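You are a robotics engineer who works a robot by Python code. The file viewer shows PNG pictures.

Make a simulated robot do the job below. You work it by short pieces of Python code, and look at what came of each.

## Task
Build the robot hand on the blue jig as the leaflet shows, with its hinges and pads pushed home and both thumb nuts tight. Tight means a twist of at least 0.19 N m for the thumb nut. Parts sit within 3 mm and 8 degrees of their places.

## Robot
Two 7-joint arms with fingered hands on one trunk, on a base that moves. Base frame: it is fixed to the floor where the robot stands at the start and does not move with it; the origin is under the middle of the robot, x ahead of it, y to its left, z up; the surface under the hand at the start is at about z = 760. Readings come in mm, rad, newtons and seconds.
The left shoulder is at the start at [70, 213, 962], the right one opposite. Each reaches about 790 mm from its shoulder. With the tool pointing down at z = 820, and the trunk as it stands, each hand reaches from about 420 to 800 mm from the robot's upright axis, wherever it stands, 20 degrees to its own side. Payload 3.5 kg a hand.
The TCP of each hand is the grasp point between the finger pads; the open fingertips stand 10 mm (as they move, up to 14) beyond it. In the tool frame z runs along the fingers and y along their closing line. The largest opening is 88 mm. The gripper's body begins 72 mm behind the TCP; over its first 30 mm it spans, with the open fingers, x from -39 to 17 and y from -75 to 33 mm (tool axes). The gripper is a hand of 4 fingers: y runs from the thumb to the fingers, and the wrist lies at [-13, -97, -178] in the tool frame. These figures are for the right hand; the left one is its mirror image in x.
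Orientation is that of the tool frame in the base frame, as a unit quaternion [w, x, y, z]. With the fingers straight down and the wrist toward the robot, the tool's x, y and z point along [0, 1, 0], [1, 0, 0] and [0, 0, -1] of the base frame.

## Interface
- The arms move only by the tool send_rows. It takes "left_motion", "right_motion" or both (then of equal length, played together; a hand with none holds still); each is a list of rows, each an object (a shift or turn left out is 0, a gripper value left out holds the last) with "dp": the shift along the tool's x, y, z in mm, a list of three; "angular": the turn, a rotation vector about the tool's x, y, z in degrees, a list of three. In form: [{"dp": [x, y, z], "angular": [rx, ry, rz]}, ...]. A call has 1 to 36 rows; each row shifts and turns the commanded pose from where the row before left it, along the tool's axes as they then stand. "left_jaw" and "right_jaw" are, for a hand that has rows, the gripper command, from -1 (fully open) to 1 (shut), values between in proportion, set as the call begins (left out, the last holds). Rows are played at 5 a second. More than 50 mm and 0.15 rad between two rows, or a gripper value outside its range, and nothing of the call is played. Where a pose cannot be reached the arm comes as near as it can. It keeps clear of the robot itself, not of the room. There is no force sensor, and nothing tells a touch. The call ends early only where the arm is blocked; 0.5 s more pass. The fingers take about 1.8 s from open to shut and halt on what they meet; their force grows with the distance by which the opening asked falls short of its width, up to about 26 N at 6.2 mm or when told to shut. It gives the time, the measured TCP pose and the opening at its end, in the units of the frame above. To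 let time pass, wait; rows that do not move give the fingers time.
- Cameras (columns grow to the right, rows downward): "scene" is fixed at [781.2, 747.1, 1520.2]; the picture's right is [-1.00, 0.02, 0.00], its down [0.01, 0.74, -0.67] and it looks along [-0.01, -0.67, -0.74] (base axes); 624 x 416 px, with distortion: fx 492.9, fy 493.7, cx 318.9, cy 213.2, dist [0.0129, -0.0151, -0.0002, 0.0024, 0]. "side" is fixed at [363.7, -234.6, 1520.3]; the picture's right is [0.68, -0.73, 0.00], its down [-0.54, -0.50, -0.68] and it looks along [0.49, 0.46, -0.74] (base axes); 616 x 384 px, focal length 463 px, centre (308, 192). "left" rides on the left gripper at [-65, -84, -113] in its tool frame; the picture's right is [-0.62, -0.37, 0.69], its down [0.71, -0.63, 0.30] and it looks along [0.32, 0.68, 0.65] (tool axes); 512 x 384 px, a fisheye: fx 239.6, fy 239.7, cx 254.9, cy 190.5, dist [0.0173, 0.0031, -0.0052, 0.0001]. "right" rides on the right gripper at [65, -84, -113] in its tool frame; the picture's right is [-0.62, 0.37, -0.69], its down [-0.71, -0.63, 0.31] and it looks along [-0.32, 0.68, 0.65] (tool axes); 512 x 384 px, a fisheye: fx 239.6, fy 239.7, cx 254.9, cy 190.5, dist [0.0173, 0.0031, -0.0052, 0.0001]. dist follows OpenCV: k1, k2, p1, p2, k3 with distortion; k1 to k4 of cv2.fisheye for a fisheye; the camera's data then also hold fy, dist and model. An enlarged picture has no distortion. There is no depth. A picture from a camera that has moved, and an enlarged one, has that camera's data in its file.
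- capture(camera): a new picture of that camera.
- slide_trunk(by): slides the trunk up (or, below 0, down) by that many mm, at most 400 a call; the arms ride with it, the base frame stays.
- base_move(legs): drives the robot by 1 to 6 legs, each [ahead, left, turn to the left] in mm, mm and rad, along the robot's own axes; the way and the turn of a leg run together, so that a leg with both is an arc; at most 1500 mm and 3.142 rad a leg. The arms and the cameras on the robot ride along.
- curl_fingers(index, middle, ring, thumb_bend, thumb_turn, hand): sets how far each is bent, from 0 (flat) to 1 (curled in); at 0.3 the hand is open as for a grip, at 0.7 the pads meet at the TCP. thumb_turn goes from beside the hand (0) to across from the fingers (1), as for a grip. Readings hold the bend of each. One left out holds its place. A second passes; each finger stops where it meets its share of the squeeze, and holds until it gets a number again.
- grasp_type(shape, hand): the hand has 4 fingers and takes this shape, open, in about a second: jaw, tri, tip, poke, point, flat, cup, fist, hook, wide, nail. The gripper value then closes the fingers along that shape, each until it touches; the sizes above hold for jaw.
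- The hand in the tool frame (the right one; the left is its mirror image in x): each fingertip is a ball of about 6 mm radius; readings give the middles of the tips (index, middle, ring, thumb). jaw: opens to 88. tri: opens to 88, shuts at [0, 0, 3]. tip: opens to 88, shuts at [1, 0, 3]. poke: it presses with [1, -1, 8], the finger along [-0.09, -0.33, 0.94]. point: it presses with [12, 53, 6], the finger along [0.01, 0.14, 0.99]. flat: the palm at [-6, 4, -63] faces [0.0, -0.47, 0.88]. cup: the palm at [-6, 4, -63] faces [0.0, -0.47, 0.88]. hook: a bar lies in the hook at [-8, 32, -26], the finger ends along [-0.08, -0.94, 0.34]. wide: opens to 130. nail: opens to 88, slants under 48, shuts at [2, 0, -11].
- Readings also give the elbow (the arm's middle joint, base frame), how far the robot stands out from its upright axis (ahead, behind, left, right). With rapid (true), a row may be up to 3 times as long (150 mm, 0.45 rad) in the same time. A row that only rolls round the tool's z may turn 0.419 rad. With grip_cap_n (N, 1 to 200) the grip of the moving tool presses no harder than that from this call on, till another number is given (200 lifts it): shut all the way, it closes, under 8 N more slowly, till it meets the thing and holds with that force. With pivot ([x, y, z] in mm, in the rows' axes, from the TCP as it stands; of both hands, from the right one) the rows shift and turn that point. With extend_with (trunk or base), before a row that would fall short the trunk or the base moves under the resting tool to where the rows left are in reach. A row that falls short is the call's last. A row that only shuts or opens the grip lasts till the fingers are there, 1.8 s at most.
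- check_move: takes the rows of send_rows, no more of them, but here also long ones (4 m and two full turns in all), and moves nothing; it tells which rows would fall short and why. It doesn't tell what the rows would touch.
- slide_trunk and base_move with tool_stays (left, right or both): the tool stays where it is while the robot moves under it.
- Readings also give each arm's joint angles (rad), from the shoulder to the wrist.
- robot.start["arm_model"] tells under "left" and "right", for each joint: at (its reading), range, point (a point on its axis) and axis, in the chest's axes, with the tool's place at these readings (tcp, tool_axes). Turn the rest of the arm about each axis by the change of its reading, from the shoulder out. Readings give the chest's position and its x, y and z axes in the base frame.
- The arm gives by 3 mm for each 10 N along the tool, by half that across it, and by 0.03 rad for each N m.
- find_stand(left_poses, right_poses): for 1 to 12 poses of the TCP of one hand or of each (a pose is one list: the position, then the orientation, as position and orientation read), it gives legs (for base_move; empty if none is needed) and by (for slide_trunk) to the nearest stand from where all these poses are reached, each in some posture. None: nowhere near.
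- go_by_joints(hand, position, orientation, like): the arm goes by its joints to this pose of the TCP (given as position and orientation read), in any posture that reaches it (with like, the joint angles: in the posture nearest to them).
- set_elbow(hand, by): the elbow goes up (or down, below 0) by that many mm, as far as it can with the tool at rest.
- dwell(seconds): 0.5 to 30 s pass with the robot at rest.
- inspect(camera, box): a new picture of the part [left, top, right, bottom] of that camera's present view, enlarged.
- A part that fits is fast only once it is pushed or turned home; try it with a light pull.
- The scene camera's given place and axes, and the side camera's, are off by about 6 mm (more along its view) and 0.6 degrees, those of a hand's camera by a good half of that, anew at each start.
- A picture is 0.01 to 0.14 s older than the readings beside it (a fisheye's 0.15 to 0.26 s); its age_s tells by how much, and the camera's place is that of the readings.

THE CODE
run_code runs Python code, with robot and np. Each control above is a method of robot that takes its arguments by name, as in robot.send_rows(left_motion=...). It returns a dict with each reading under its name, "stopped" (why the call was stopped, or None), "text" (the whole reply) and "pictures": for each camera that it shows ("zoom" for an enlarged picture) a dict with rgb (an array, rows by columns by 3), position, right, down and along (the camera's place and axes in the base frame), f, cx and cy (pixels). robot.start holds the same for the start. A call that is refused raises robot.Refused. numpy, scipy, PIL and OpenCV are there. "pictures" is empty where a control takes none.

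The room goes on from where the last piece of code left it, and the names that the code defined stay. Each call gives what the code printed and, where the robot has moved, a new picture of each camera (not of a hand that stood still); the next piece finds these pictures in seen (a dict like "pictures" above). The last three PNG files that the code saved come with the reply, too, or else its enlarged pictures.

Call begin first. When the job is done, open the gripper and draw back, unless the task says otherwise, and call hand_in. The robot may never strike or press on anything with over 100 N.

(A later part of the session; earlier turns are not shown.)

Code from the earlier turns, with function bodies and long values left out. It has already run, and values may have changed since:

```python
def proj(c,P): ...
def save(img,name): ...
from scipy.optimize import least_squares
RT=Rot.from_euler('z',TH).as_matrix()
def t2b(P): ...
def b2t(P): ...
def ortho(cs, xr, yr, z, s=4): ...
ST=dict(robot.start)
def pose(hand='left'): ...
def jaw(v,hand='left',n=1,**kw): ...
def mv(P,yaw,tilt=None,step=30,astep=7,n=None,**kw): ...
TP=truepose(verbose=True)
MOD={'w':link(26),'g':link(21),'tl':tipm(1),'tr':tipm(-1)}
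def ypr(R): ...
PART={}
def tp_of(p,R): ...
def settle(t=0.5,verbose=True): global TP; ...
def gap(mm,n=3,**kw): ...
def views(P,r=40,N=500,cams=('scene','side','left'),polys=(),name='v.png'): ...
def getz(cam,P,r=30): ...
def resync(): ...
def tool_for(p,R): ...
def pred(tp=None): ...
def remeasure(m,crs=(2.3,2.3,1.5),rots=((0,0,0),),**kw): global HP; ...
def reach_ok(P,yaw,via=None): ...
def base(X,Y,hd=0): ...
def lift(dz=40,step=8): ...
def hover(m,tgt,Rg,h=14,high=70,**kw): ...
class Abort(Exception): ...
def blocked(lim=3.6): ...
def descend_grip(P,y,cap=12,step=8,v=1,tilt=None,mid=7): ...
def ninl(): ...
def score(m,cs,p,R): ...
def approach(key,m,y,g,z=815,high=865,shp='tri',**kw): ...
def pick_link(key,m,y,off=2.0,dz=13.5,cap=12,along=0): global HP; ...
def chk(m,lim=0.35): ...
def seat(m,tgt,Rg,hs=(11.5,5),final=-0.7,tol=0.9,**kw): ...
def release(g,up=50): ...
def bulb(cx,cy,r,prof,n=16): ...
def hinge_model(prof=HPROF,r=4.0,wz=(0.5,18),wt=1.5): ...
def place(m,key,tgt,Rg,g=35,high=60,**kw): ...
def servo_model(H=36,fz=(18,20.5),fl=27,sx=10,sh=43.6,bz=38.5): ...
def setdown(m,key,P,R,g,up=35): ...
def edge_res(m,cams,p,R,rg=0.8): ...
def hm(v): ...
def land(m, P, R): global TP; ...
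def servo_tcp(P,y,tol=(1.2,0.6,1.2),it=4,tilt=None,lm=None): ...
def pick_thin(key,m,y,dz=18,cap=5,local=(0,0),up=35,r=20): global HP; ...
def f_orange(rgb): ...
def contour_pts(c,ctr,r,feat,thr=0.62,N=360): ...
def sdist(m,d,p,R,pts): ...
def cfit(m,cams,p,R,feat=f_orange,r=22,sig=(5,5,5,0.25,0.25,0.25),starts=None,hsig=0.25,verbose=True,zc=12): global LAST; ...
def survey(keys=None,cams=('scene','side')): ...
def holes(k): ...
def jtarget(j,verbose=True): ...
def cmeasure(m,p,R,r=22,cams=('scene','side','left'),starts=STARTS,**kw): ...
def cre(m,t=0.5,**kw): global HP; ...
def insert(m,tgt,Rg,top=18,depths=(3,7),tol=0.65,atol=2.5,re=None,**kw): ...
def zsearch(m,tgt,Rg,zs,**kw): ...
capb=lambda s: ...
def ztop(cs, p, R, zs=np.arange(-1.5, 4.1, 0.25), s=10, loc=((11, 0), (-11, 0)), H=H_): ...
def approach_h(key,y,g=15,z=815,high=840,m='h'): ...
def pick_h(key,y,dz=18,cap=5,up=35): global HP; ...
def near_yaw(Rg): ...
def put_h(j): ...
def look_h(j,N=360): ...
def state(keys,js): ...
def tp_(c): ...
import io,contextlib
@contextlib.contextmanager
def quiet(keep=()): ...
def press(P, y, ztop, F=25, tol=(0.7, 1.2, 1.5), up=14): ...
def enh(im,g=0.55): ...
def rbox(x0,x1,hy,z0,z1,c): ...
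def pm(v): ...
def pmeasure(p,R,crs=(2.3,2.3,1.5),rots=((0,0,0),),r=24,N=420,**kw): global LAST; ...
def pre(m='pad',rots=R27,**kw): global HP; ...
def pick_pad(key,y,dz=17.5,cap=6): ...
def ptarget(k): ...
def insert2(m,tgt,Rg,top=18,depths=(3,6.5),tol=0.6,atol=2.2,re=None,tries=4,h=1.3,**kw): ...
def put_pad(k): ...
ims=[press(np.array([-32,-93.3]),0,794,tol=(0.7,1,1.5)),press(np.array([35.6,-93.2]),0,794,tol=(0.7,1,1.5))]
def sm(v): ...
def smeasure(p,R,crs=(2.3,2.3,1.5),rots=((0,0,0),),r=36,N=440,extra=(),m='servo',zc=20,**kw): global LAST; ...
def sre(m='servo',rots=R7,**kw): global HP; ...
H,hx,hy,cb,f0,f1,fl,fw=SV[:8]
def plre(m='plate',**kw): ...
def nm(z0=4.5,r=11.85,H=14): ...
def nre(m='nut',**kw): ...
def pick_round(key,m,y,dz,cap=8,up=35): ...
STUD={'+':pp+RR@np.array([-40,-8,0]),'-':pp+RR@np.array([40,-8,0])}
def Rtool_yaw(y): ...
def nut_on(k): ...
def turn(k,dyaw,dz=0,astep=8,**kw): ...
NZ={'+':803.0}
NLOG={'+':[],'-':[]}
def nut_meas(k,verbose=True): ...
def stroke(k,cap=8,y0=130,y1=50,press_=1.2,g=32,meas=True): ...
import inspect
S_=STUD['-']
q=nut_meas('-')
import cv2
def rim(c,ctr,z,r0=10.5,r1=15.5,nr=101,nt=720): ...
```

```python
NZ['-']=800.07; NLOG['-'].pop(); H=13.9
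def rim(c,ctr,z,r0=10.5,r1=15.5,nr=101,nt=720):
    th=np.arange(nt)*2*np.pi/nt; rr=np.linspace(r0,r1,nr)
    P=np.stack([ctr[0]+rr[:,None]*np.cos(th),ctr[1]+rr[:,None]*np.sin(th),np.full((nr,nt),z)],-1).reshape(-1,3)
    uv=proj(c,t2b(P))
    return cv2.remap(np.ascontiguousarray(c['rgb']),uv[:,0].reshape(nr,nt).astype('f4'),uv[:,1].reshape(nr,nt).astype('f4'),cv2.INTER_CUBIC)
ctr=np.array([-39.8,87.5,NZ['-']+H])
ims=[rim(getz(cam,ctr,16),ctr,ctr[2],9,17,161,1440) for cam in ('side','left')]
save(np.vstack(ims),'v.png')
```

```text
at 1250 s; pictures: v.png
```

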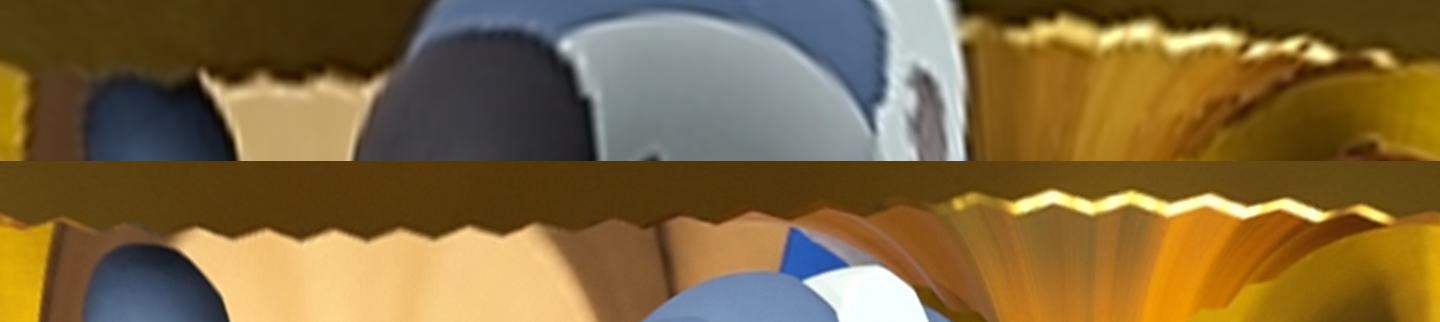

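```python
def phase(k,show=False):
    S_=STUD[k]; ctr=np.array([S_[0],S_[1],NZ[k]+13.9]); c=getz('left',ctr,17); nt=720; th=np.arange(nt)*2*np.pi/nt
    for it in range(3):
        r0,r1,nr=8.0,16.0,161; im=rim(c,ctr,ctr[2],r0,r1,nr,nt).astype(float); im=cv2.GaussianBlur(im,(0,0),1.0)
        ref=im[8:20].mean(0); d=np.linalg.norm(im-ref[None],axis=2); d[:20]=0
        med=np.median(ref,0); good=np.linalg.norm(ref-med,axis=1)<45
        i=(d>38).argmax(0); good&=i>0; r=r0+i*(r1-r0)/(nr-1); good&=(r>9.5)&(r<15)
        def res(x): return (x[0]+x[1]*np.cos(th)+x[2]*np.sin(th)-r)[good]
        x=least_squares(res,[12,0,0],loss='cauchy',f_scale=0.4).x; ctr[:2]+=x[1:]
    from scipy.ndimage import uniform_filter1d as uf
    g=good&(np.abs(r-x[0])<1.0); w=g.astype(float); base_=uf(r*w,36,mode='wrap')/np.maximum(uf(w,36,mode='wrap'),1e-6)
    g2=uf(w,36,mode='wrap')>0.95; zc=((r-base_)*np.exp(1j*20*th))[g2].sum()
    if show:
        v=im.astype('u1').copy(); v[i[g2],np.nonzero(g2)[0]]=(0,255,0); save(cv2.resize(v,None,fx=2,fy=2),'v.png')
    return np.degrees(np.angle(zc))/20,2*abs(zc)/max(g2.sum(),1),int(g2.sum()),ctr[:2].copy()
print(phase('-',True)); print(phase('-'))
def ryaw(): return tp_of(*pose())[1]
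def istroke(k,cap,y0=130,steps=(8,)*10,press_=0.6,g=34,stop=None,dz=12.3):
    S_=STUD[k]; resync(); P=np.array([S_[0],S_[1],NZ[k]+dz])
    mv(P,y0,step=3,astep=12)
    with contextlib.redirect_stdout(io.StringIO()): servo_tcp(P,y0,tol=(0.7,1.0,1.0),it=4)
    q=nut_meas(k); ph=phase(k)[0]
    jaw(1,n=2,grip_cap_n=cap); settle(0.5,False); resync(); y00=tp_of(*TP)[1]; r00=ryaw(); p2=phase(k)[0]; tot=(p2-ph+9)%18-9; ph=p2; print('   closed: nut turned %.1f'%tot,'gap',ST['left_finger_gap'],ST['left_fingertips'][0],ST['left_fingertips'][3]); cm=0; tot=0
    for j,s in enumerate(steps):
        turn(k,-s,dz=-(press_ if j==0 else 0.02)); cm+=s; settle(0.5,False); f=phase(k); d=(f[0]-ph+s/2+9)%18-9-s/2; ph=f[0]; tot+=d
        p,y,tl=tp_of(*TP); ft=ST['left_fingertips']
        print('   cmd %3d hand %.2f (read %.2f) nut %.1f (step %.1f; amp %.2f n %d)'%(cm,y00-y,r00-ryaw(),-tot,-d,f[1],f[2]),'gap',ST['left_finger_gap'],ft[0],ft[3],p)
        if stop and (cm+tot)>stop: break
    ya,ra=tp_of(*TP)[1],ryaw(); gap(g); settle(0.7,False); f=phase(k)
    print('   opened: spring pnp %.2f read %.2f; nut %.1f'%(ya-tp_of(*TP)[1],ra-ryaw(),-((f[0]-ph+9)%18-9)))
istroke('-',8)
```

```text
(np.float64(2.4847440365941784), np.float64(0.22673580220384343), 682, array([-39.82,  88.5 ]))
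(np.float64(2.4055639517466845), np.float64(0.21307496975844617), 622, array([-39.82,  88.5 ]))
  fit [-39.25  88.59 799.97] yaw 0.00 lean [-0.59  1.19] inl ['26/150', '116/150', '123/146']
   closed: nut turned 0.0 gap 15.4 [0.4, 13.9, 4.3] [0.2, -16.0, 2.3]
   cmd   8 hand 7.75 (read 7.72) nut 3.6 (step 3.6; amp 0.21 n 395) gap 15.4 [0.4, 13.9, 4.3] [-1.1, -16.0, 1.6] [-41.32  87.49 813.22]
   cmd  16 hand 16.26 (read 16.20) nut 11.5 (step 7.9; amp 0.22 n 369) gap 15.4 [0.4, 13.9, 4.3] [0.3, -16.4, 1.7] [-41.37  88.54 812.35]
   cmd  24 hand 23.79 (read 23.78) nut 21.5 (step 10.1; amp 0.17 n 278) gap 14.9 [-0.2, 15.2, 3.8] [0.9, -16.1, 1.8] [-40.64  88.3  812.76]
   cmd  32 hand 31.75 (read 31.73) nut 29.3 (step 7.8; amp 0.23 n 295) gap 14.9 [-0.2, 15.2, 3.8] [0.9, -16.1, 1.8] [-40.8   88.5  813.23]
   cmd  40 hand 39.91 (read 39.87) nut 38.9 (step 9.6; amp 0.21 n 325) gap 16.4 [-0.7, 13.7, 3.8] [0.3, -15.9, 2.1] [-41.14  88.99 812.92]
   cmd  48 hand 47.94 (read 47.90) nut 46.7 (step 7.8; amp 0.13 n 351) gap 17.2 [-0.7, 13.7, 3.8] [-1.0, -17.2, 2.5] [-41.45  89.05 813.05]
   cmd  56 hand 56.01 (read 55.98) nut 53.0 (step 6.3; amp 0.18 n 324) gap 14.3 [0.5, 14.0, 4.0] [0.6, -16.7, 2.8] [-40.91  89.09 813.32]
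   cmd  64 hand 64.15 (read 64.15) nut 55.8 (step 2.9; amp 0.21 n 391) gap 14.2 [0.5, 14.0, 4.0] [-0.7, -16.8, 3.3] [-39.82  88.23 813.05]
   cmd  72 hand 71.90 (read 71.83) nut 55.0 (step -0.9; amp 0.22 n 380) gap 13.9 [0.5, 14.0, 4.0] [-2.6, -15.2, 2.5] [-39.81  88.38 812.87]
   cmd  80 hand 80.01 (read 79.89) nut 61.1 (step 6.2; amp 0.21 n 402) gap 15.6 [-0.7, 13.9, 4.9] [-1.3, -16.2, 1.6] [-38.76  87.76 812.62]
   opened: spring pnp 0.04 read 0.16; nut 2.4
at 1270 s; pictures: scene, left, side, v.png
```

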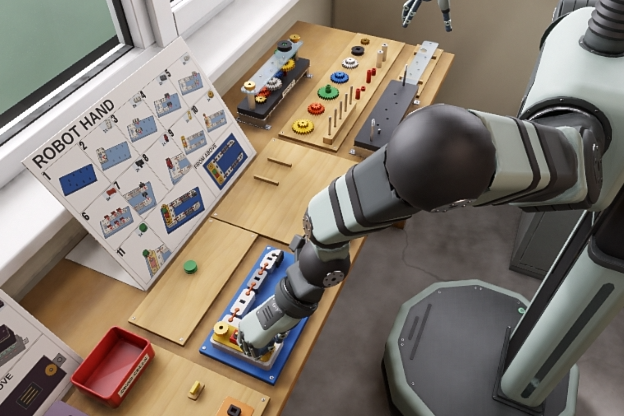

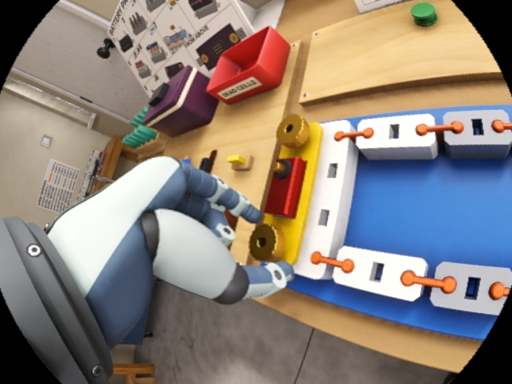

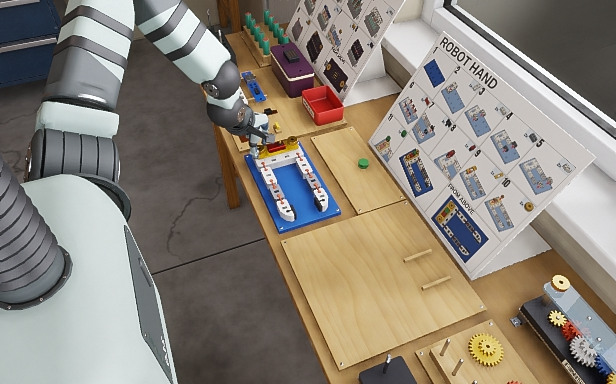

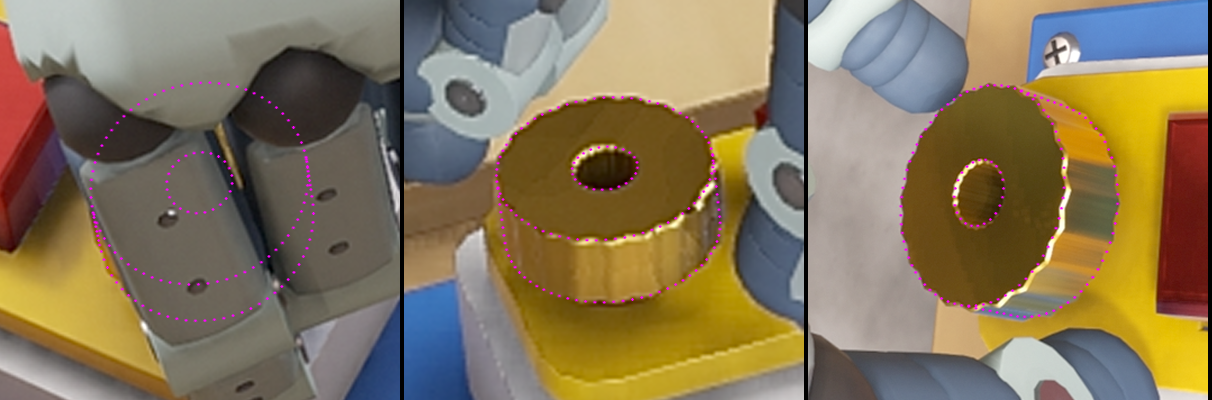

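```python
NZ['-']=799.9; istroke('-',18,stop=30)
```

```text
fit [-39.93  87.29 800.28] yaw 0.00 lean [-0.35  1.31] inl ['14/150', '99/150', '119/146']
   closed: nut turned -1.2 gap 12.6 [0.3, 11.6, 4.9] [0.2, -15.5, 2.2]
   cmd   8 hand 7.75 (read 7.72) nut 6.7 (step 6.7; amp 0.18 n 403) gap 12.6 [0.1, 12.9, 4.0] [0.2, -15.5, 2.2] [-40.21  88.47 811.93]
   cmd  16 hand 16.27 (read 16.20) nut 15.5 (step 8.8; amp 0.23 n 347) gap 12.5 [0.1, 12.9, 4.0] [0.2, -15.5, 2.2] [-39.8   89.42 811.29]
   cmd  24 hand 24.00 (read 23.89) nut 22.9 (step 7.3; amp 0.22 n 321) gap 12.5 [0.1, 12.9, 4.0] [0.2, -15.5, 2.2] [-39.62  89.19 811.48]
   cmd  32 hand 32.14 (read 32.08) nut 30.9 (step 8.0; amp 0.23 n 328) gap 12.5 [0.1, 12.9, 4.0] [0.2, -15.5, 2.2] [-39.6  89.2 811.4]
   cmd  40 hand 39.84 (read 39.78) nut 37.9 (step 7.0; amp 0.20 n 399) gap 12.5 [0.1, 12.9, 4.0] [0.2, -15.5, 2.2] [-39.58  88.82 811.24]
   cmd  48 hand 48.22 (read 48.17) nut 46.4 (step 8.5; amp 0.21 n 347) gap 12.1 [0.1, 12.9, 4.0] [0.2, -15.5, 2.2] [-39.45  88.71 811.35]
   cmd  56 hand 55.98 (read 55.90) nut 53.6 (step 7.2; amp 0.21 n 384) gap 12.1 [0.1, 12.9, 4.0] [-0.4, -15.7, 3.2] [-39.59  88.59 811.85]
   cmd  64 hand 64.11 (read 64.07) nut 62.7 (step 9.1; amp 0.23 n 357) gap 12.0 [0.1, 12.9, 4.0] [0.5, -14.9, 2.4] [-39.59  87.62 812.25]
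   cmd  72 hand 71.77 (read 71.71) nut 70.3 (step 7.6; amp 0.23 n 389) gap 12.0 [0.1, 12.9, 4.0] [0.5, -14.9, 2.4] [-38.92  87.73 811.3 ]
   cmd  80 hand 80.25 (read 80.24) nut 78.5 (step 8.2; amp 0.23 n 392) gap 12.0 [0.1, 12.9, 4.0] [0.5, -14.9, 2.4] [-38.86  88.27 811.34]
   opened: spring pnp 0.01 read 0.00; nut 0.3
at 1288 s; pictures: scene, side, v.png
```

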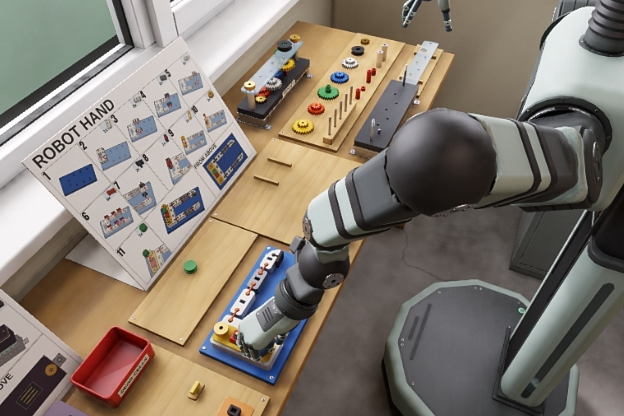

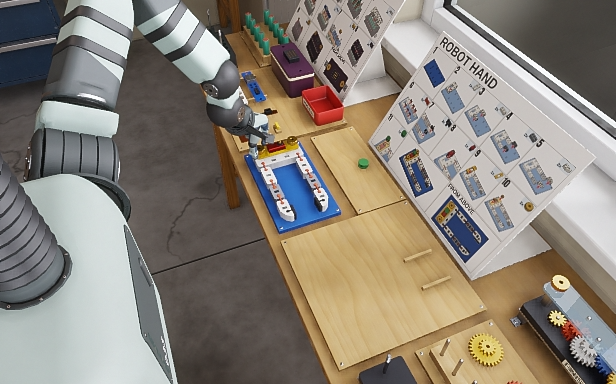

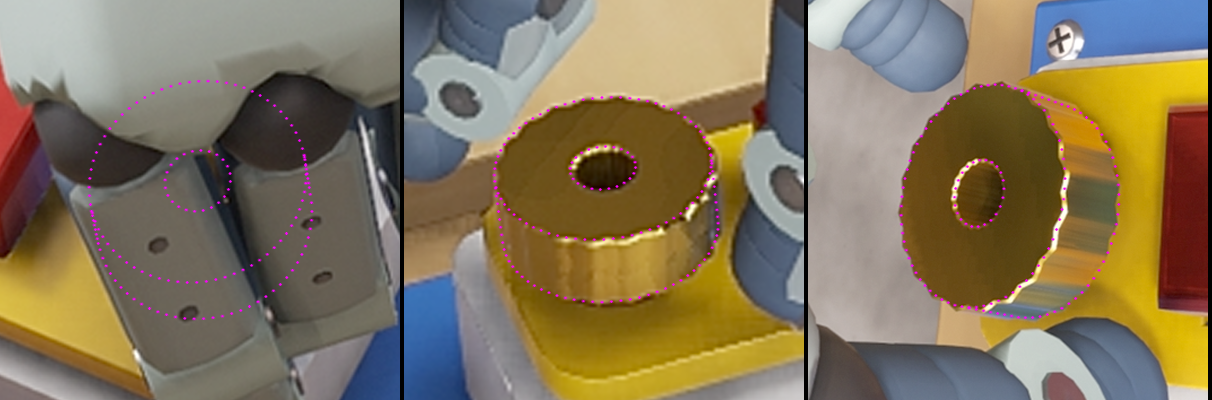

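```python
NZ['-']=799.9; istroke('-',18,stop=30)
```

```text
fit [-39.88  87.45 799.66] yaw 0.00 lean [-0.77  1.15] inl ['25/148', '118/150', '116/146']
   closed: nut turned -6.7 gap 15.6 [0.4, 13.3, 3.5] [0.6, -16.5, 2.0]
   cmd   8 hand 7.97 (read 7.95) nut 1.0 (step 1.0; amp 0.21 n 377) gap 15.6 [0.4, 13.3, 3.5] [-1.8, -15.4, 2.9] [-40.95  87.15 812.83]
   cmd  16 hand 16.07 (read 16.09) nut 10.7 (step 9.7; amp 0.17 n 393) gap 15.5 [-0.5, 14.0, 3.9] [-1.8, -15.4, 2.9] [-40.2   87.46 812.41]
   cmd  24 hand 24.10 (read 24.12) nut 20.3 (step 9.7; amp 0.21 n 308) gap 15.1 [0.1, 13.7, 4.0] [-1.3, -15.2, 2.1] [-39.91  87.51 812.93]
   cmd  32 hand 31.88 (read 31.84) nut 28.3 (step 8.0; amp 0.20 n 338) gap 15.0 [0.1, 13.7, 4.0] [-0.3, -15.3, 1.8] [-39.77  87.63 812.63]
   cmd  40 hand 39.99 (read 39.98) nut 37.3 (step 9.0; amp 0.22 n 364) gap 15.0 [0.1, 13.7, 4.0] [-0.3, -15.3, 1.8] [-39.37  88.2  812.95]
   cmd  48 hand 47.90 (read 47.93) nut 45.7 (step 8.4; amp 0.21 n 340) gap 15.0 [0.6, 14.4, 3.2] [-0.3, -15.3, 1.8] [-38.89  88.16 813.24]
   cmd  56 hand 55.89 (read 55.87) nut 53.7 (step 8.0; amp 0.22 n 391) gap 15.4 [0.6, 14.4, 3.2] [-0.3, -15.3, 1.8] [-39.57  87.78 812.17]
   cmd  64 hand 63.82 (read 63.79) nut 63.1 (step 9.4; amp 0.22 n 311) gap 15.6 [0.5, 13.3, 3.2] [-0.4, -15.9, 2.2] [-38.49  89.52 811.97]
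   cmd  72 hand 71.70 (read 71.68) nut 72.0 (step 8.9; amp 0.23 n 391) gap 15.6 [0.5, 13.3, 3.2] [0.3, -14.7, 2.0] [-38.34  88.53 812.2 ]
   cmd  80 hand 79.97 (read 79.96) nut 77.9 (step 5.9; amp 0.22 n 384) gap 15.6 [0.5, 13.3, 3.2] [-0.2, -16.1, 1.3] [-39.14  88.17 812.72]
   opened: spring pnp 0.07 read 0.10; nut 7.6
at 1306 s; pictures: scene, side, v.png
```

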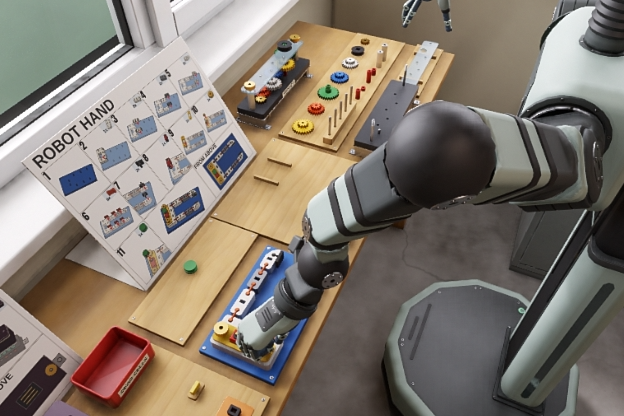

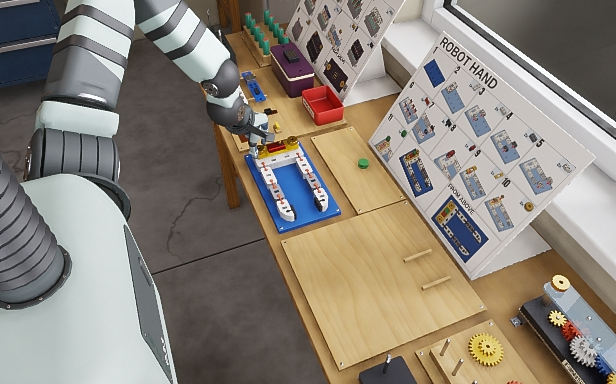

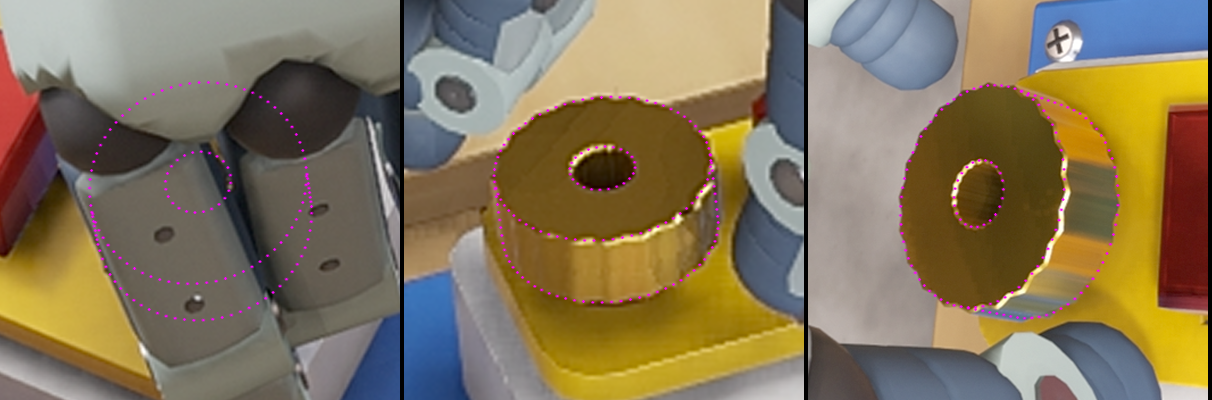

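```python
NZ['-']=799.6; istroke('-',18,stop=30,dz=11.7)
```

```text
fit [-39.7   87.58 799.26] yaw -0.00 lean [-0.24  1.25] inl ['30/150', '108/150', '110/148']
   closed: nut turned -4.5 gap 13.2 [-0.8, 13.5, 3.8] [-0.5, -16.6, 1.6]
   cmd   8 hand 7.83 (read 7.83) nut 7.1 (step 7.1; amp 0.22 n 391) gap 13.1 [-0.8, 13.5, 3.8] [-1.1, -15.1, 2.3] [-40.74  87.45 810.97]
   cmd  16 hand 15.86 (read 15.86) nut 14.3 (step 7.2; amp 0.22 n 429) gap 13.1 [-0.8, 13.5, 3.8] [-1.1, -15.1, 2.3] [-40.94  87.95 810.08]
   cmd  24 hand 23.89 (read 23.89) nut 21.4 (step 7.0; amp 0.22 n 391) gap 13.1 [-0.8, 13.5, 3.8] [-2.1, -14.7, 0.8] [-40.54  87.72 810.74]
   cmd  32 hand 31.94 (read 31.95) nut 28.3 (step 6.9; amp 0.21 n 383) gap 13.1 [-0.8, 13.5, 3.8] [-2.1, -14.7, 0.8] [-41.11  88.13 810.58]
   cmd  40 hand 39.97 (read 40.00) nut 36.3 (step 7.9; amp 0.21 n 413) gap 13.1 [-0.8, 13.5, 3.8] [-2.1, -14.7, 0.8] [-40.77  88.09 810.37]
   cmd  48 hand 48.08 (read 48.15) nut 44.3 (step 8.0; amp 0.20 n 419) gap 13.1 [-0.8, 13.5, 3.8] [-2.1, -14.7, 0.8] [-40.83  88.1  810.39]
   cmd  56 hand 55.97 (read 56.01) nut 53.8 (step 9.6; amp 0.19 n 411) gap 13.1 [-0.8, 13.5, 3.8] [-1.3, -14.3, 2.1] [-40.55  88.12 810.1 ]
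   cmd  64 hand 64.16 (read 64.18) nut 62.4 (step 8.6; amp 0.22 n 363) gap 13.1 [-0.8, 13.5, 3.8] [-1.3, -14.3, 2.1] [-40.64  88.35 810.37]
   cmd  72 hand 71.92 (read 71.98) nut 70.1 (step 7.7; amp 0.22 n 394) gap 13.0 [-0.8, 13.5, 3.8] [-0.1, -16.0, 2.0] [-39.51  88.99 809.67]
   cmd  80 hand 80.15 (read 80.19) nut 78.4 (step 8.3; amp 0.22 n 426) gap 13.0 [-0.8, 13.5, 3.8] [-0.9, -15.5, 2.5] [-39.68  88.54 809.84]
   opened: spring pnp -0.01 read 0.00; nut -1.3
at 1325 s; pictures: scene, side, v.png
```

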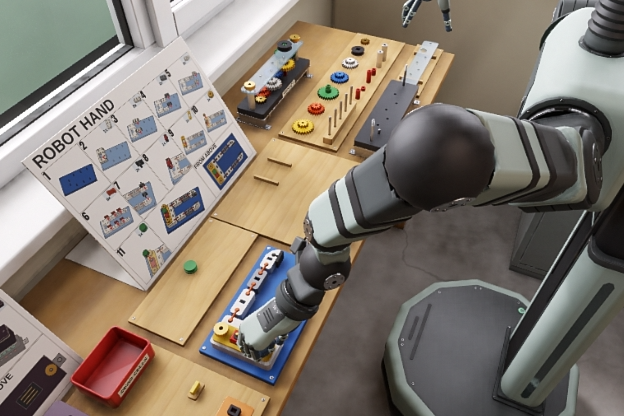

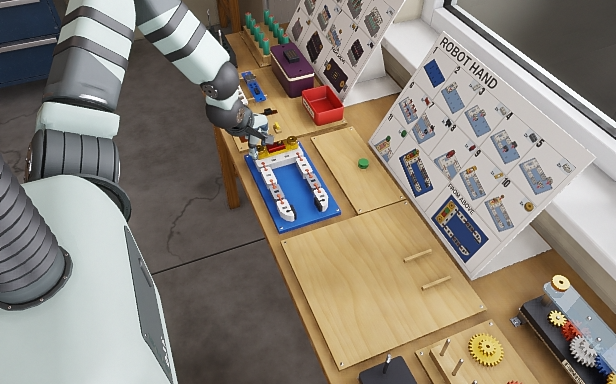

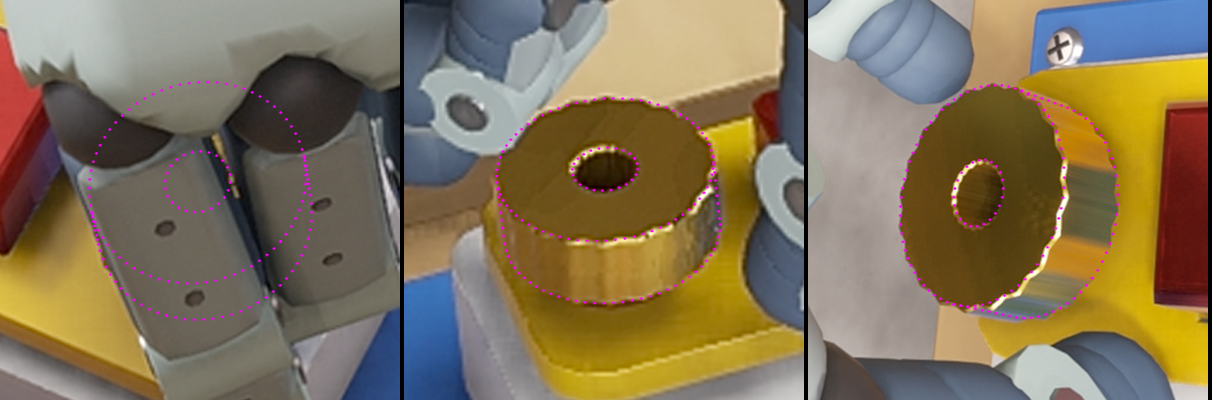

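```python
resync(); mv([S_[0],S_[1],845],50,step=6); mv([-20,45,850],90); settle(0.5)
p,R=PART['plate']; print(p,ypr(R))
q=smeasure(p,R,m='plate',zc=3,r=62,crs=None,N=520); im0=LAST['im']
for k in '-+':
    z0=NZ[k]; nut_meas(k); print(k,z0,NZ[k])
save(im0,'v0.png')
views(np.array([-40,87.5,803.]),24,520,name='v1.png'); views(np.array([40,88.5,803.]),24,520,name='v.png')
```

```text
pnp ['J1', 'T1'] res 0.3 d [-0.18 -0.63 -0.19]
  TCP [-21.26  45.37 851.21] yaw 90.27 tilt [-0.07 -0.06] true-cmd [-1.26  0.37  1.21] gap 36.4
[  0.62  88.14 794.83] (np.float64(0.17871242288122666), array([ 0.45, -1.18]))
  fit [ -0.34  88.11 794.87] yaw 1.08 lean [ 0.04 -1.47] inl ['421/584', '210/580', '221/560']
  fit [-40.26  87.09 799.45] yaw -0.00 lean [0.22 0.89] inl ['111/150', '112/150', '105/148']
- 799.2633318802397 799.4490870302286
  fit [ 39.66  88.32 800.14] yaw -0.00 lean [0.86 0.87] inl ['112/150', '105/150', '101/148']
+ 800.2859955226077 800.1376004283442
at 1329 s; pictures: scene, left, side, v0.png, v1.png, v.png
```

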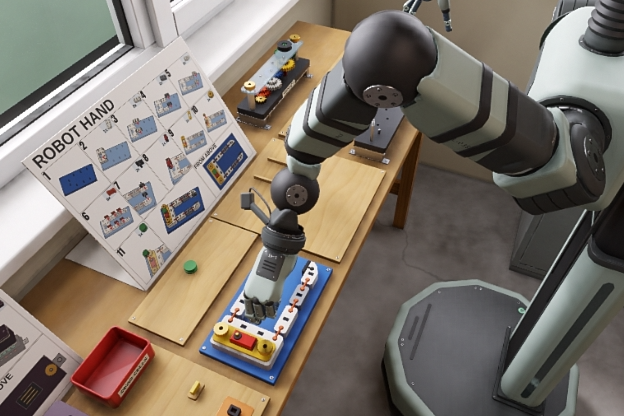

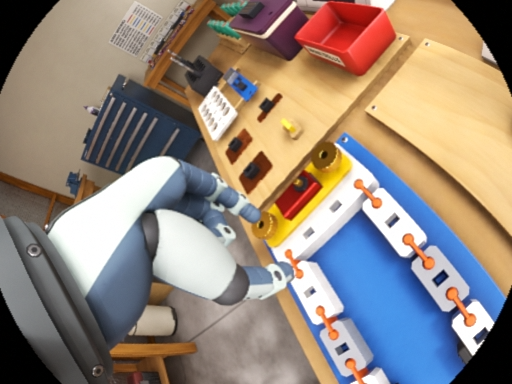

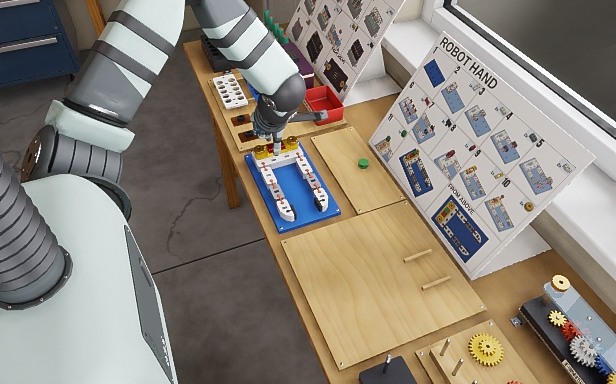

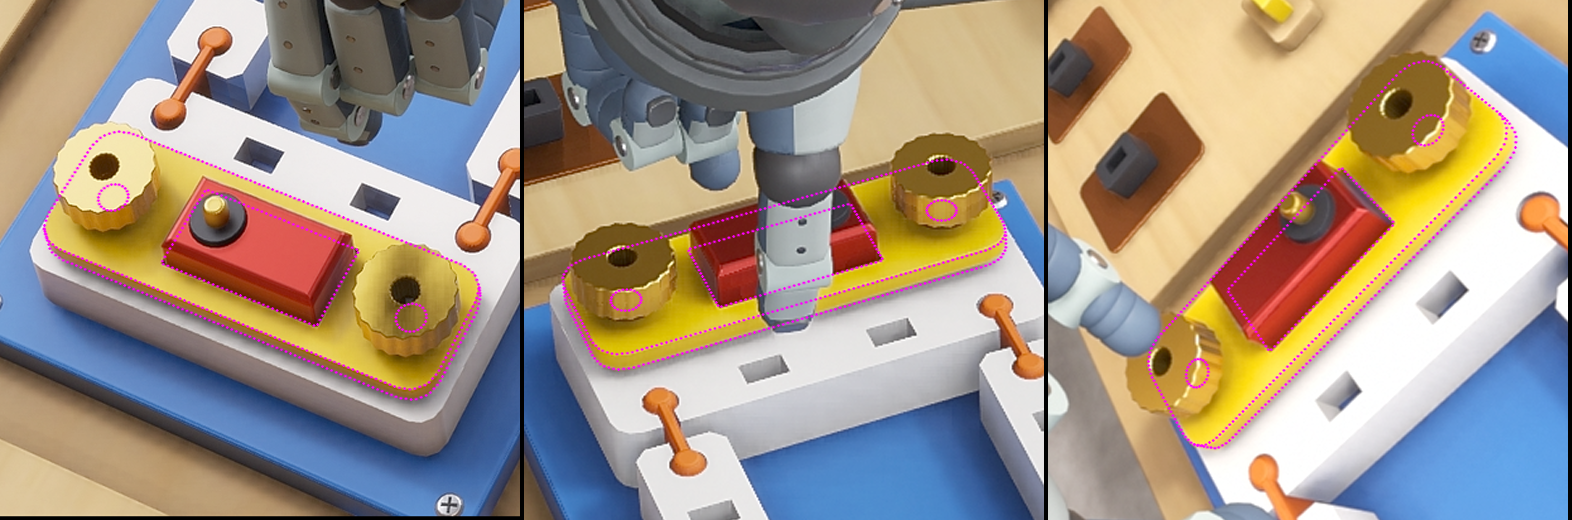

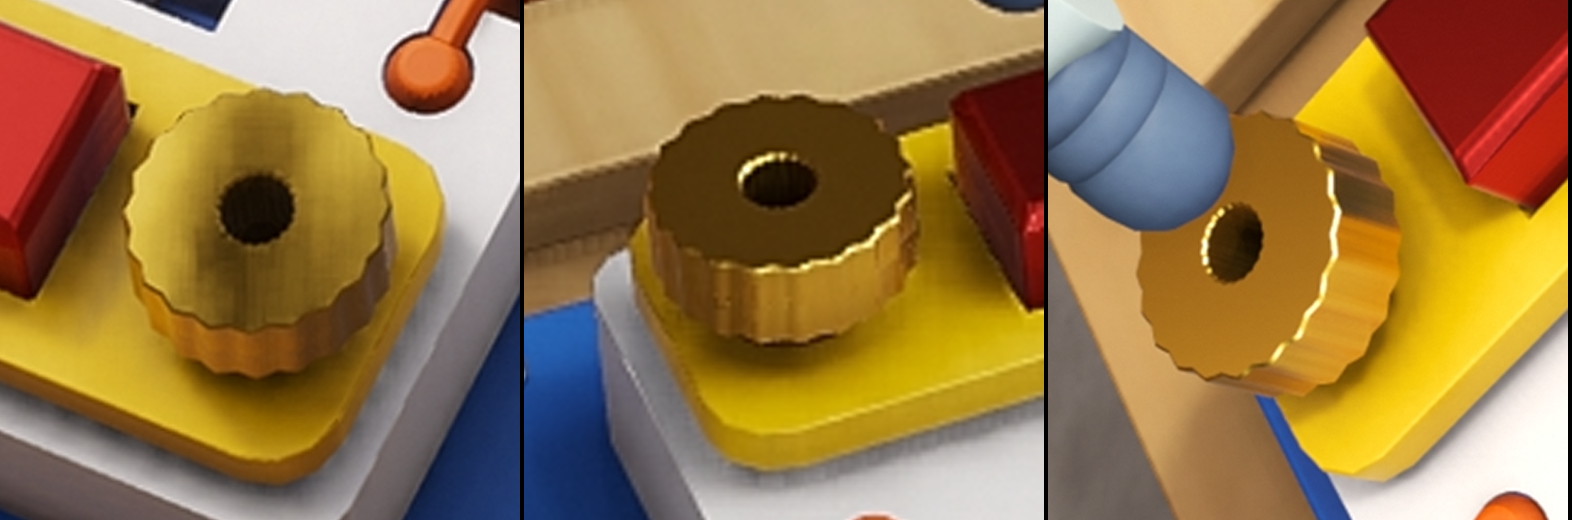

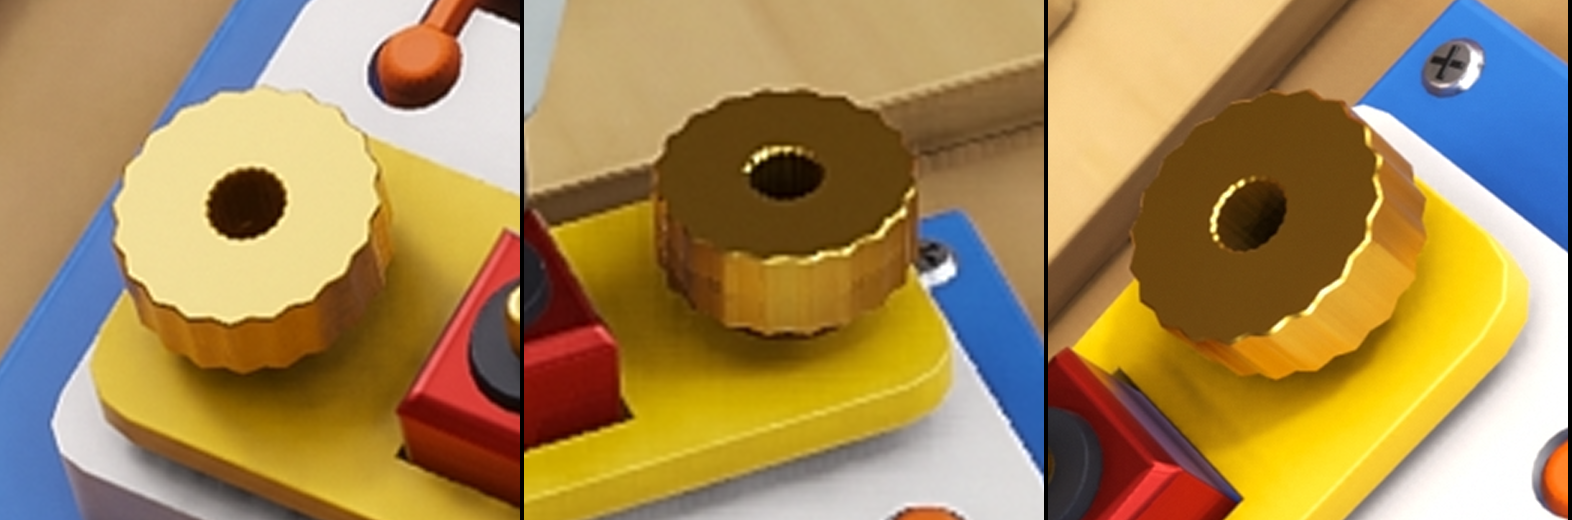

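```python
S_=STUD['+']; resync(); gap(34); mv([S_[0],S_[1],850],130); settle(0.5); resync(); mv([S_[0],S_[1],826],130,step=8); servo_tcp(np.array([S_[0],S_[1],826.]),130)
for i in range(3): stroke('+',cap=16,g=34)
print([round(float(q[0][2]),2) for q in NLOG['+']])
```

```text
pnp ['J1', 'T1'] res 0.7 d [-0.29  0.14  0.75]
  TCP [ 39.92  87.68 850.75] yaw 129.51 tilt [0.07 0.33] true-cmd [-0.09 -0.79  0.75] gap 36.4
  tcp err (tool axes) [-0.42  0.23 -0.34]
  fit [ 39.9   88.3  800.15] yaw -0.00 lean [-0.45  1.32] inl ['11/148', '106/150', '124/146']
   end TCP [ 39.59  88.78 811.6 ] yaw 50.15 gap 17.9
  fit [ 40.55  87.07 799.95] yaw -0.00 lean [0.07 1.1 ] inl ['20/148', '121/150', '125/146']
   end TCP [ 42.41  86.27 811.48] yaw 49.92 gap 17.1
  fit [ 39.36  88.21 799.74] yaw -0.00 lean [-0.13  1.38] inl ['16/150', '116/150', '123/146']
   end TCP [ 40.55  87.23 811.72] yaw 50.04 gap 17.1
[802.83, 802.65, 802.31, 802.28, 801.98, 801.92, 801.65, 801.39, 801.17, 801.05, 800.8, 800.64, 800.29, 800.14, 800.15, 799.95, 799.74]
at 1368 s; pictures: scene, left, side, v.png
```

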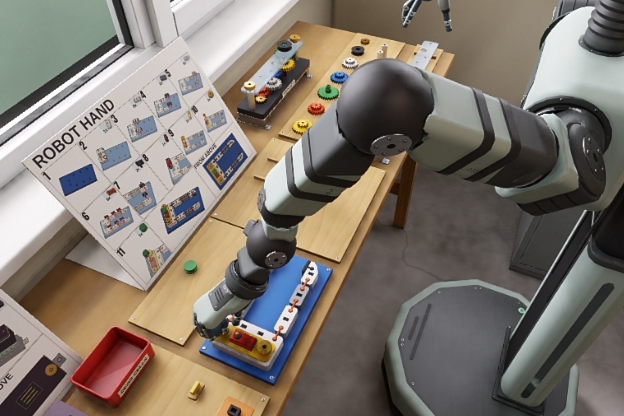

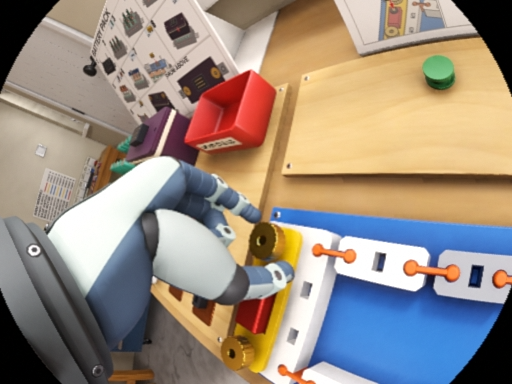

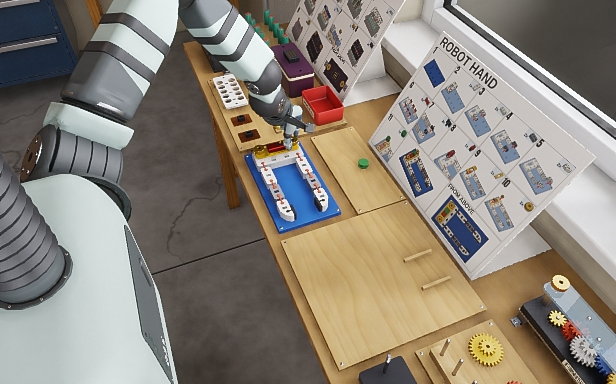

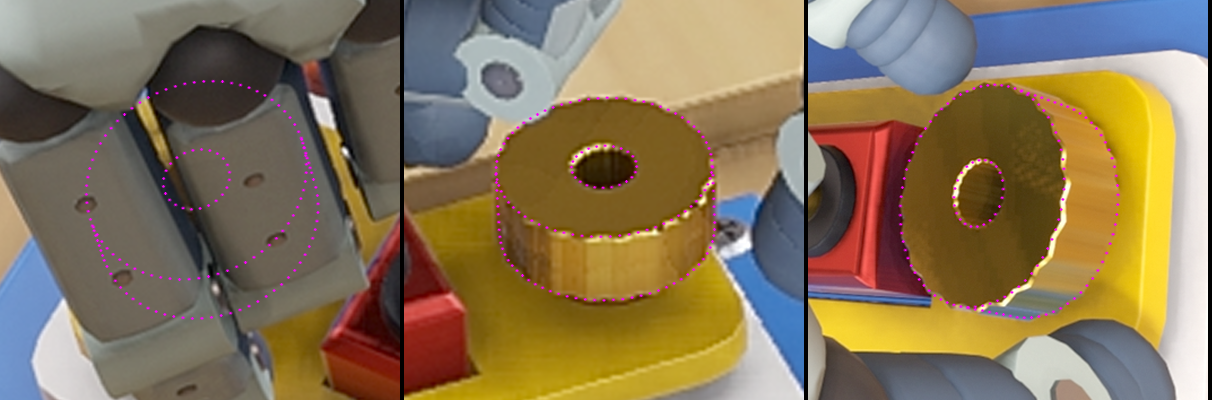

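```python
NZ['+']=799.5; istroke('+',18,stop=30,dz=11.9)
```

```text
fit [ 40.26  87.25 799.63] yaw 0.00 lean [0.31 0.92] inl ['14/150', '114/150', '131/146']
   closed: nut turned -7.1 gap 15.1 [-1.4, 14.0, 2.4] [-0.8, -15.9, 2.1]
   cmd   8 hand 7.80 (read 7.72) nut 1.7 (step 1.7; amp 0.16 n 340) gap 15.0 [-1.4, 14.0, 2.4] [-2.8, -15.6, 2.2] [ 39.87  88.32 811.35]
   cmd  16 hand 15.93 (read 15.86) nut 10.9 (step 9.2; amp 0.15 n 275) gap 15.0 [-1.1, 13.3, 3.3] [-0.9, -15.8, 2.6] [ 40.82  88.36 811.24]
   cmd  24 hand 23.89 (read 23.89) nut 18.1 (step 7.2; amp 0.20 n 278) gap 15.0 [-1.1, 13.3, 3.3] [-0.9, -15.8, 2.6] [ 40.79  87.81 811.65]
   cmd  32 hand 31.84 (read 31.84) nut 25.4 (step 7.3; amp 0.17 n 267) gap 15.0 [-1.1, 13.3, 3.3] [-2.4, -16.4, 2.2] [ 40.39  87.87 811.54]
   cmd  40 hand 39.62 (read 39.64) nut 32.8 (step 7.4; amp 0.21 n 357) gap 14.9 [-0.9, 12.5, 4.5] [-1.0, -17.3, 1.9] [ 40.42  87.77 811.32]
   cmd  48 hand 48.05 (read 48.04) nut 29.1 (step -3.7; amp 0.22 n 298) gap 14.7 [-1.9, 13.0, 4.3] [-0.4, -14.5, 1.7] [ 40.94  87.55 811.25]
   cmd  56 hand 55.75 (read 55.76) nut 33.9 (step 4.8; amp 0.21 n 283) gap 14.7 [-2.3, 13.6, 4.0] [-0.5, -15.0, 1.8] [ 40.39  87.26 811.56]
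   cmd  64 hand 63.56 (read 63.64) nut 40.2 (step 6.3; amp 0.22 n 305) gap 14.7 [-2.3, 13.6, 4.0] [-2.2, -15.1, 2.2] [ 40.24  87.66 811.24]
   cmd  72 hand 71.84 (read 71.83) nut 47.0 (step 6.8; amp 0.22 n 373) gap 14.7 [-0.7, 14.8, 4.5] [-2.2, -15.1, 2.2] [ 39.95  87.68 811.06]
   cmd  80 hand 79.54 (read 79.54) nut 54.0 (step 7.0; amp 0.21 n 403) gap 14.8 [-0.7, 14.8, 4.5] [-2.2, -15.1, 2.2] [ 40.38  87.72 810.96]
   opened: spring pnp 0.32 read 0.35; nut 4.7
at 1388 s; pictures: scene, side, v.png
```

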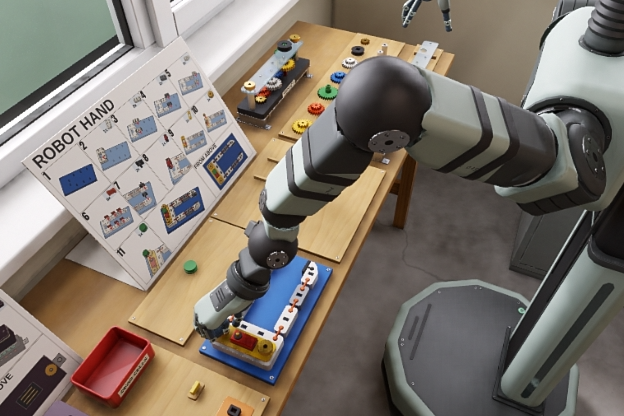

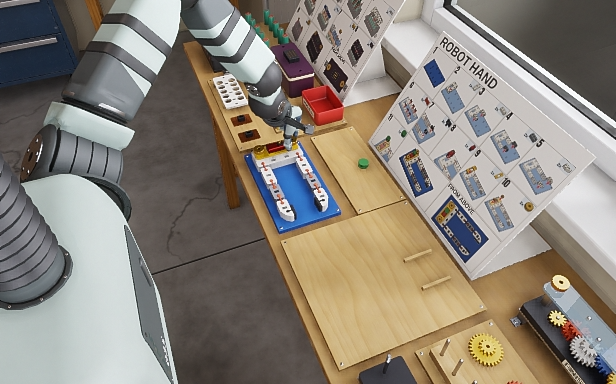

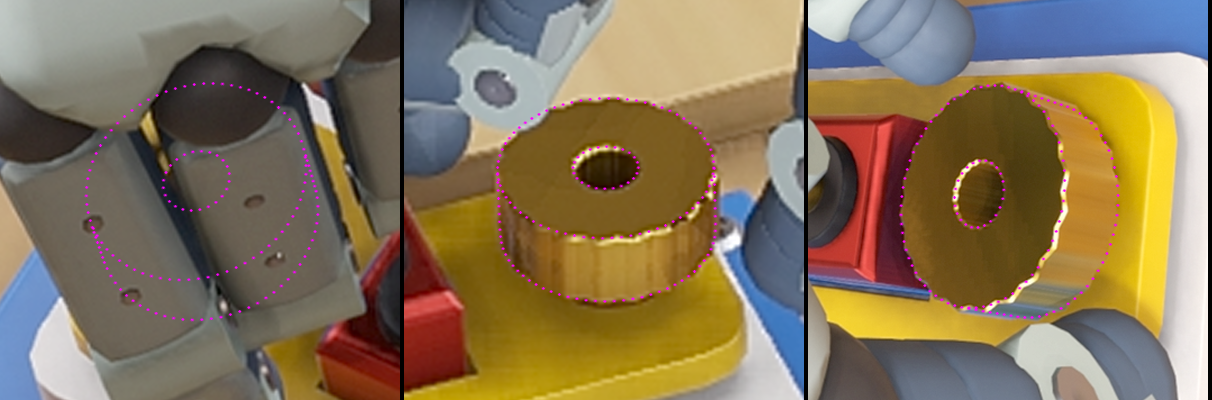

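```python
def goto_nut(k):
    S_=STUD[k]; settle(0.5,False); resync(); p=b2t(TP[0]); y=tp_of(*TP)[1]
    mv([p[0],p[1],845],y,step=7); mv([S_[0],S_[1],845],130,astep=10); settle(0.5,False); resync(); mv([S_[0],S_[1],826],130,step=8); servo_tcp(np.array([S_[0],S_[1],826.]),130)
goto_nut('-'); NZ['-']=799.4; istroke('-',18,stop=30,dz=11.9)
```

```text
Traceback (most recent call last):
  File "code121", line 3, in goto_nut
    mv([p[0],p[1],845],y,step=7); mv([S_[0],S_[1],845],130,astep=10); settle(0.5,False); resync(); mv([S_[0],S_[1],826],130,step=8); servo_tcp(np.array([S_[0],S_[1],826.]),130)
                                  ~~^^^^^^^^^^^^^^^^^^^^^^^^^^^^^^^^
  File "code20", line 10, in mv
    def mv(P,yaw,tilt=None,step=30,astep=7,n=None,**kw): return mv_b(t2b(P),Rt(yaw,tilt),step,astep,n,**kw)
                                                                ~~~~^^^^^^^^^^^^^^^^^^^^^^^^^^^^^^^^^^^^^^^
  File "code20", line 7, in mv_b
    rows=mkrows(CMD['p'],CMD['R'],p,R,step,astep,n); r=send(rows,'left',**kw); CMD['p'],CMD['R']=p.copy(),R.copy()
                                                       ~~~~^^^^^^^^^^^^^^^^^^
  File "code13", line 15, in send
    r=upd(robot.send_rows(**{hand+'_motion':rows[i:i+36]},**kw))
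          ~~~~~~~~~~~~~~~^^^^^^^^^^^^^^^^^^^^^^^^^^^^^^^^^^^^^^
Refused: row 1 steps farther than a row can; nothing moved
at 1390 s; pictures: scene, left, side, 4518_zoom.png, 4519_zoom.png, 4520_zoom.png
```

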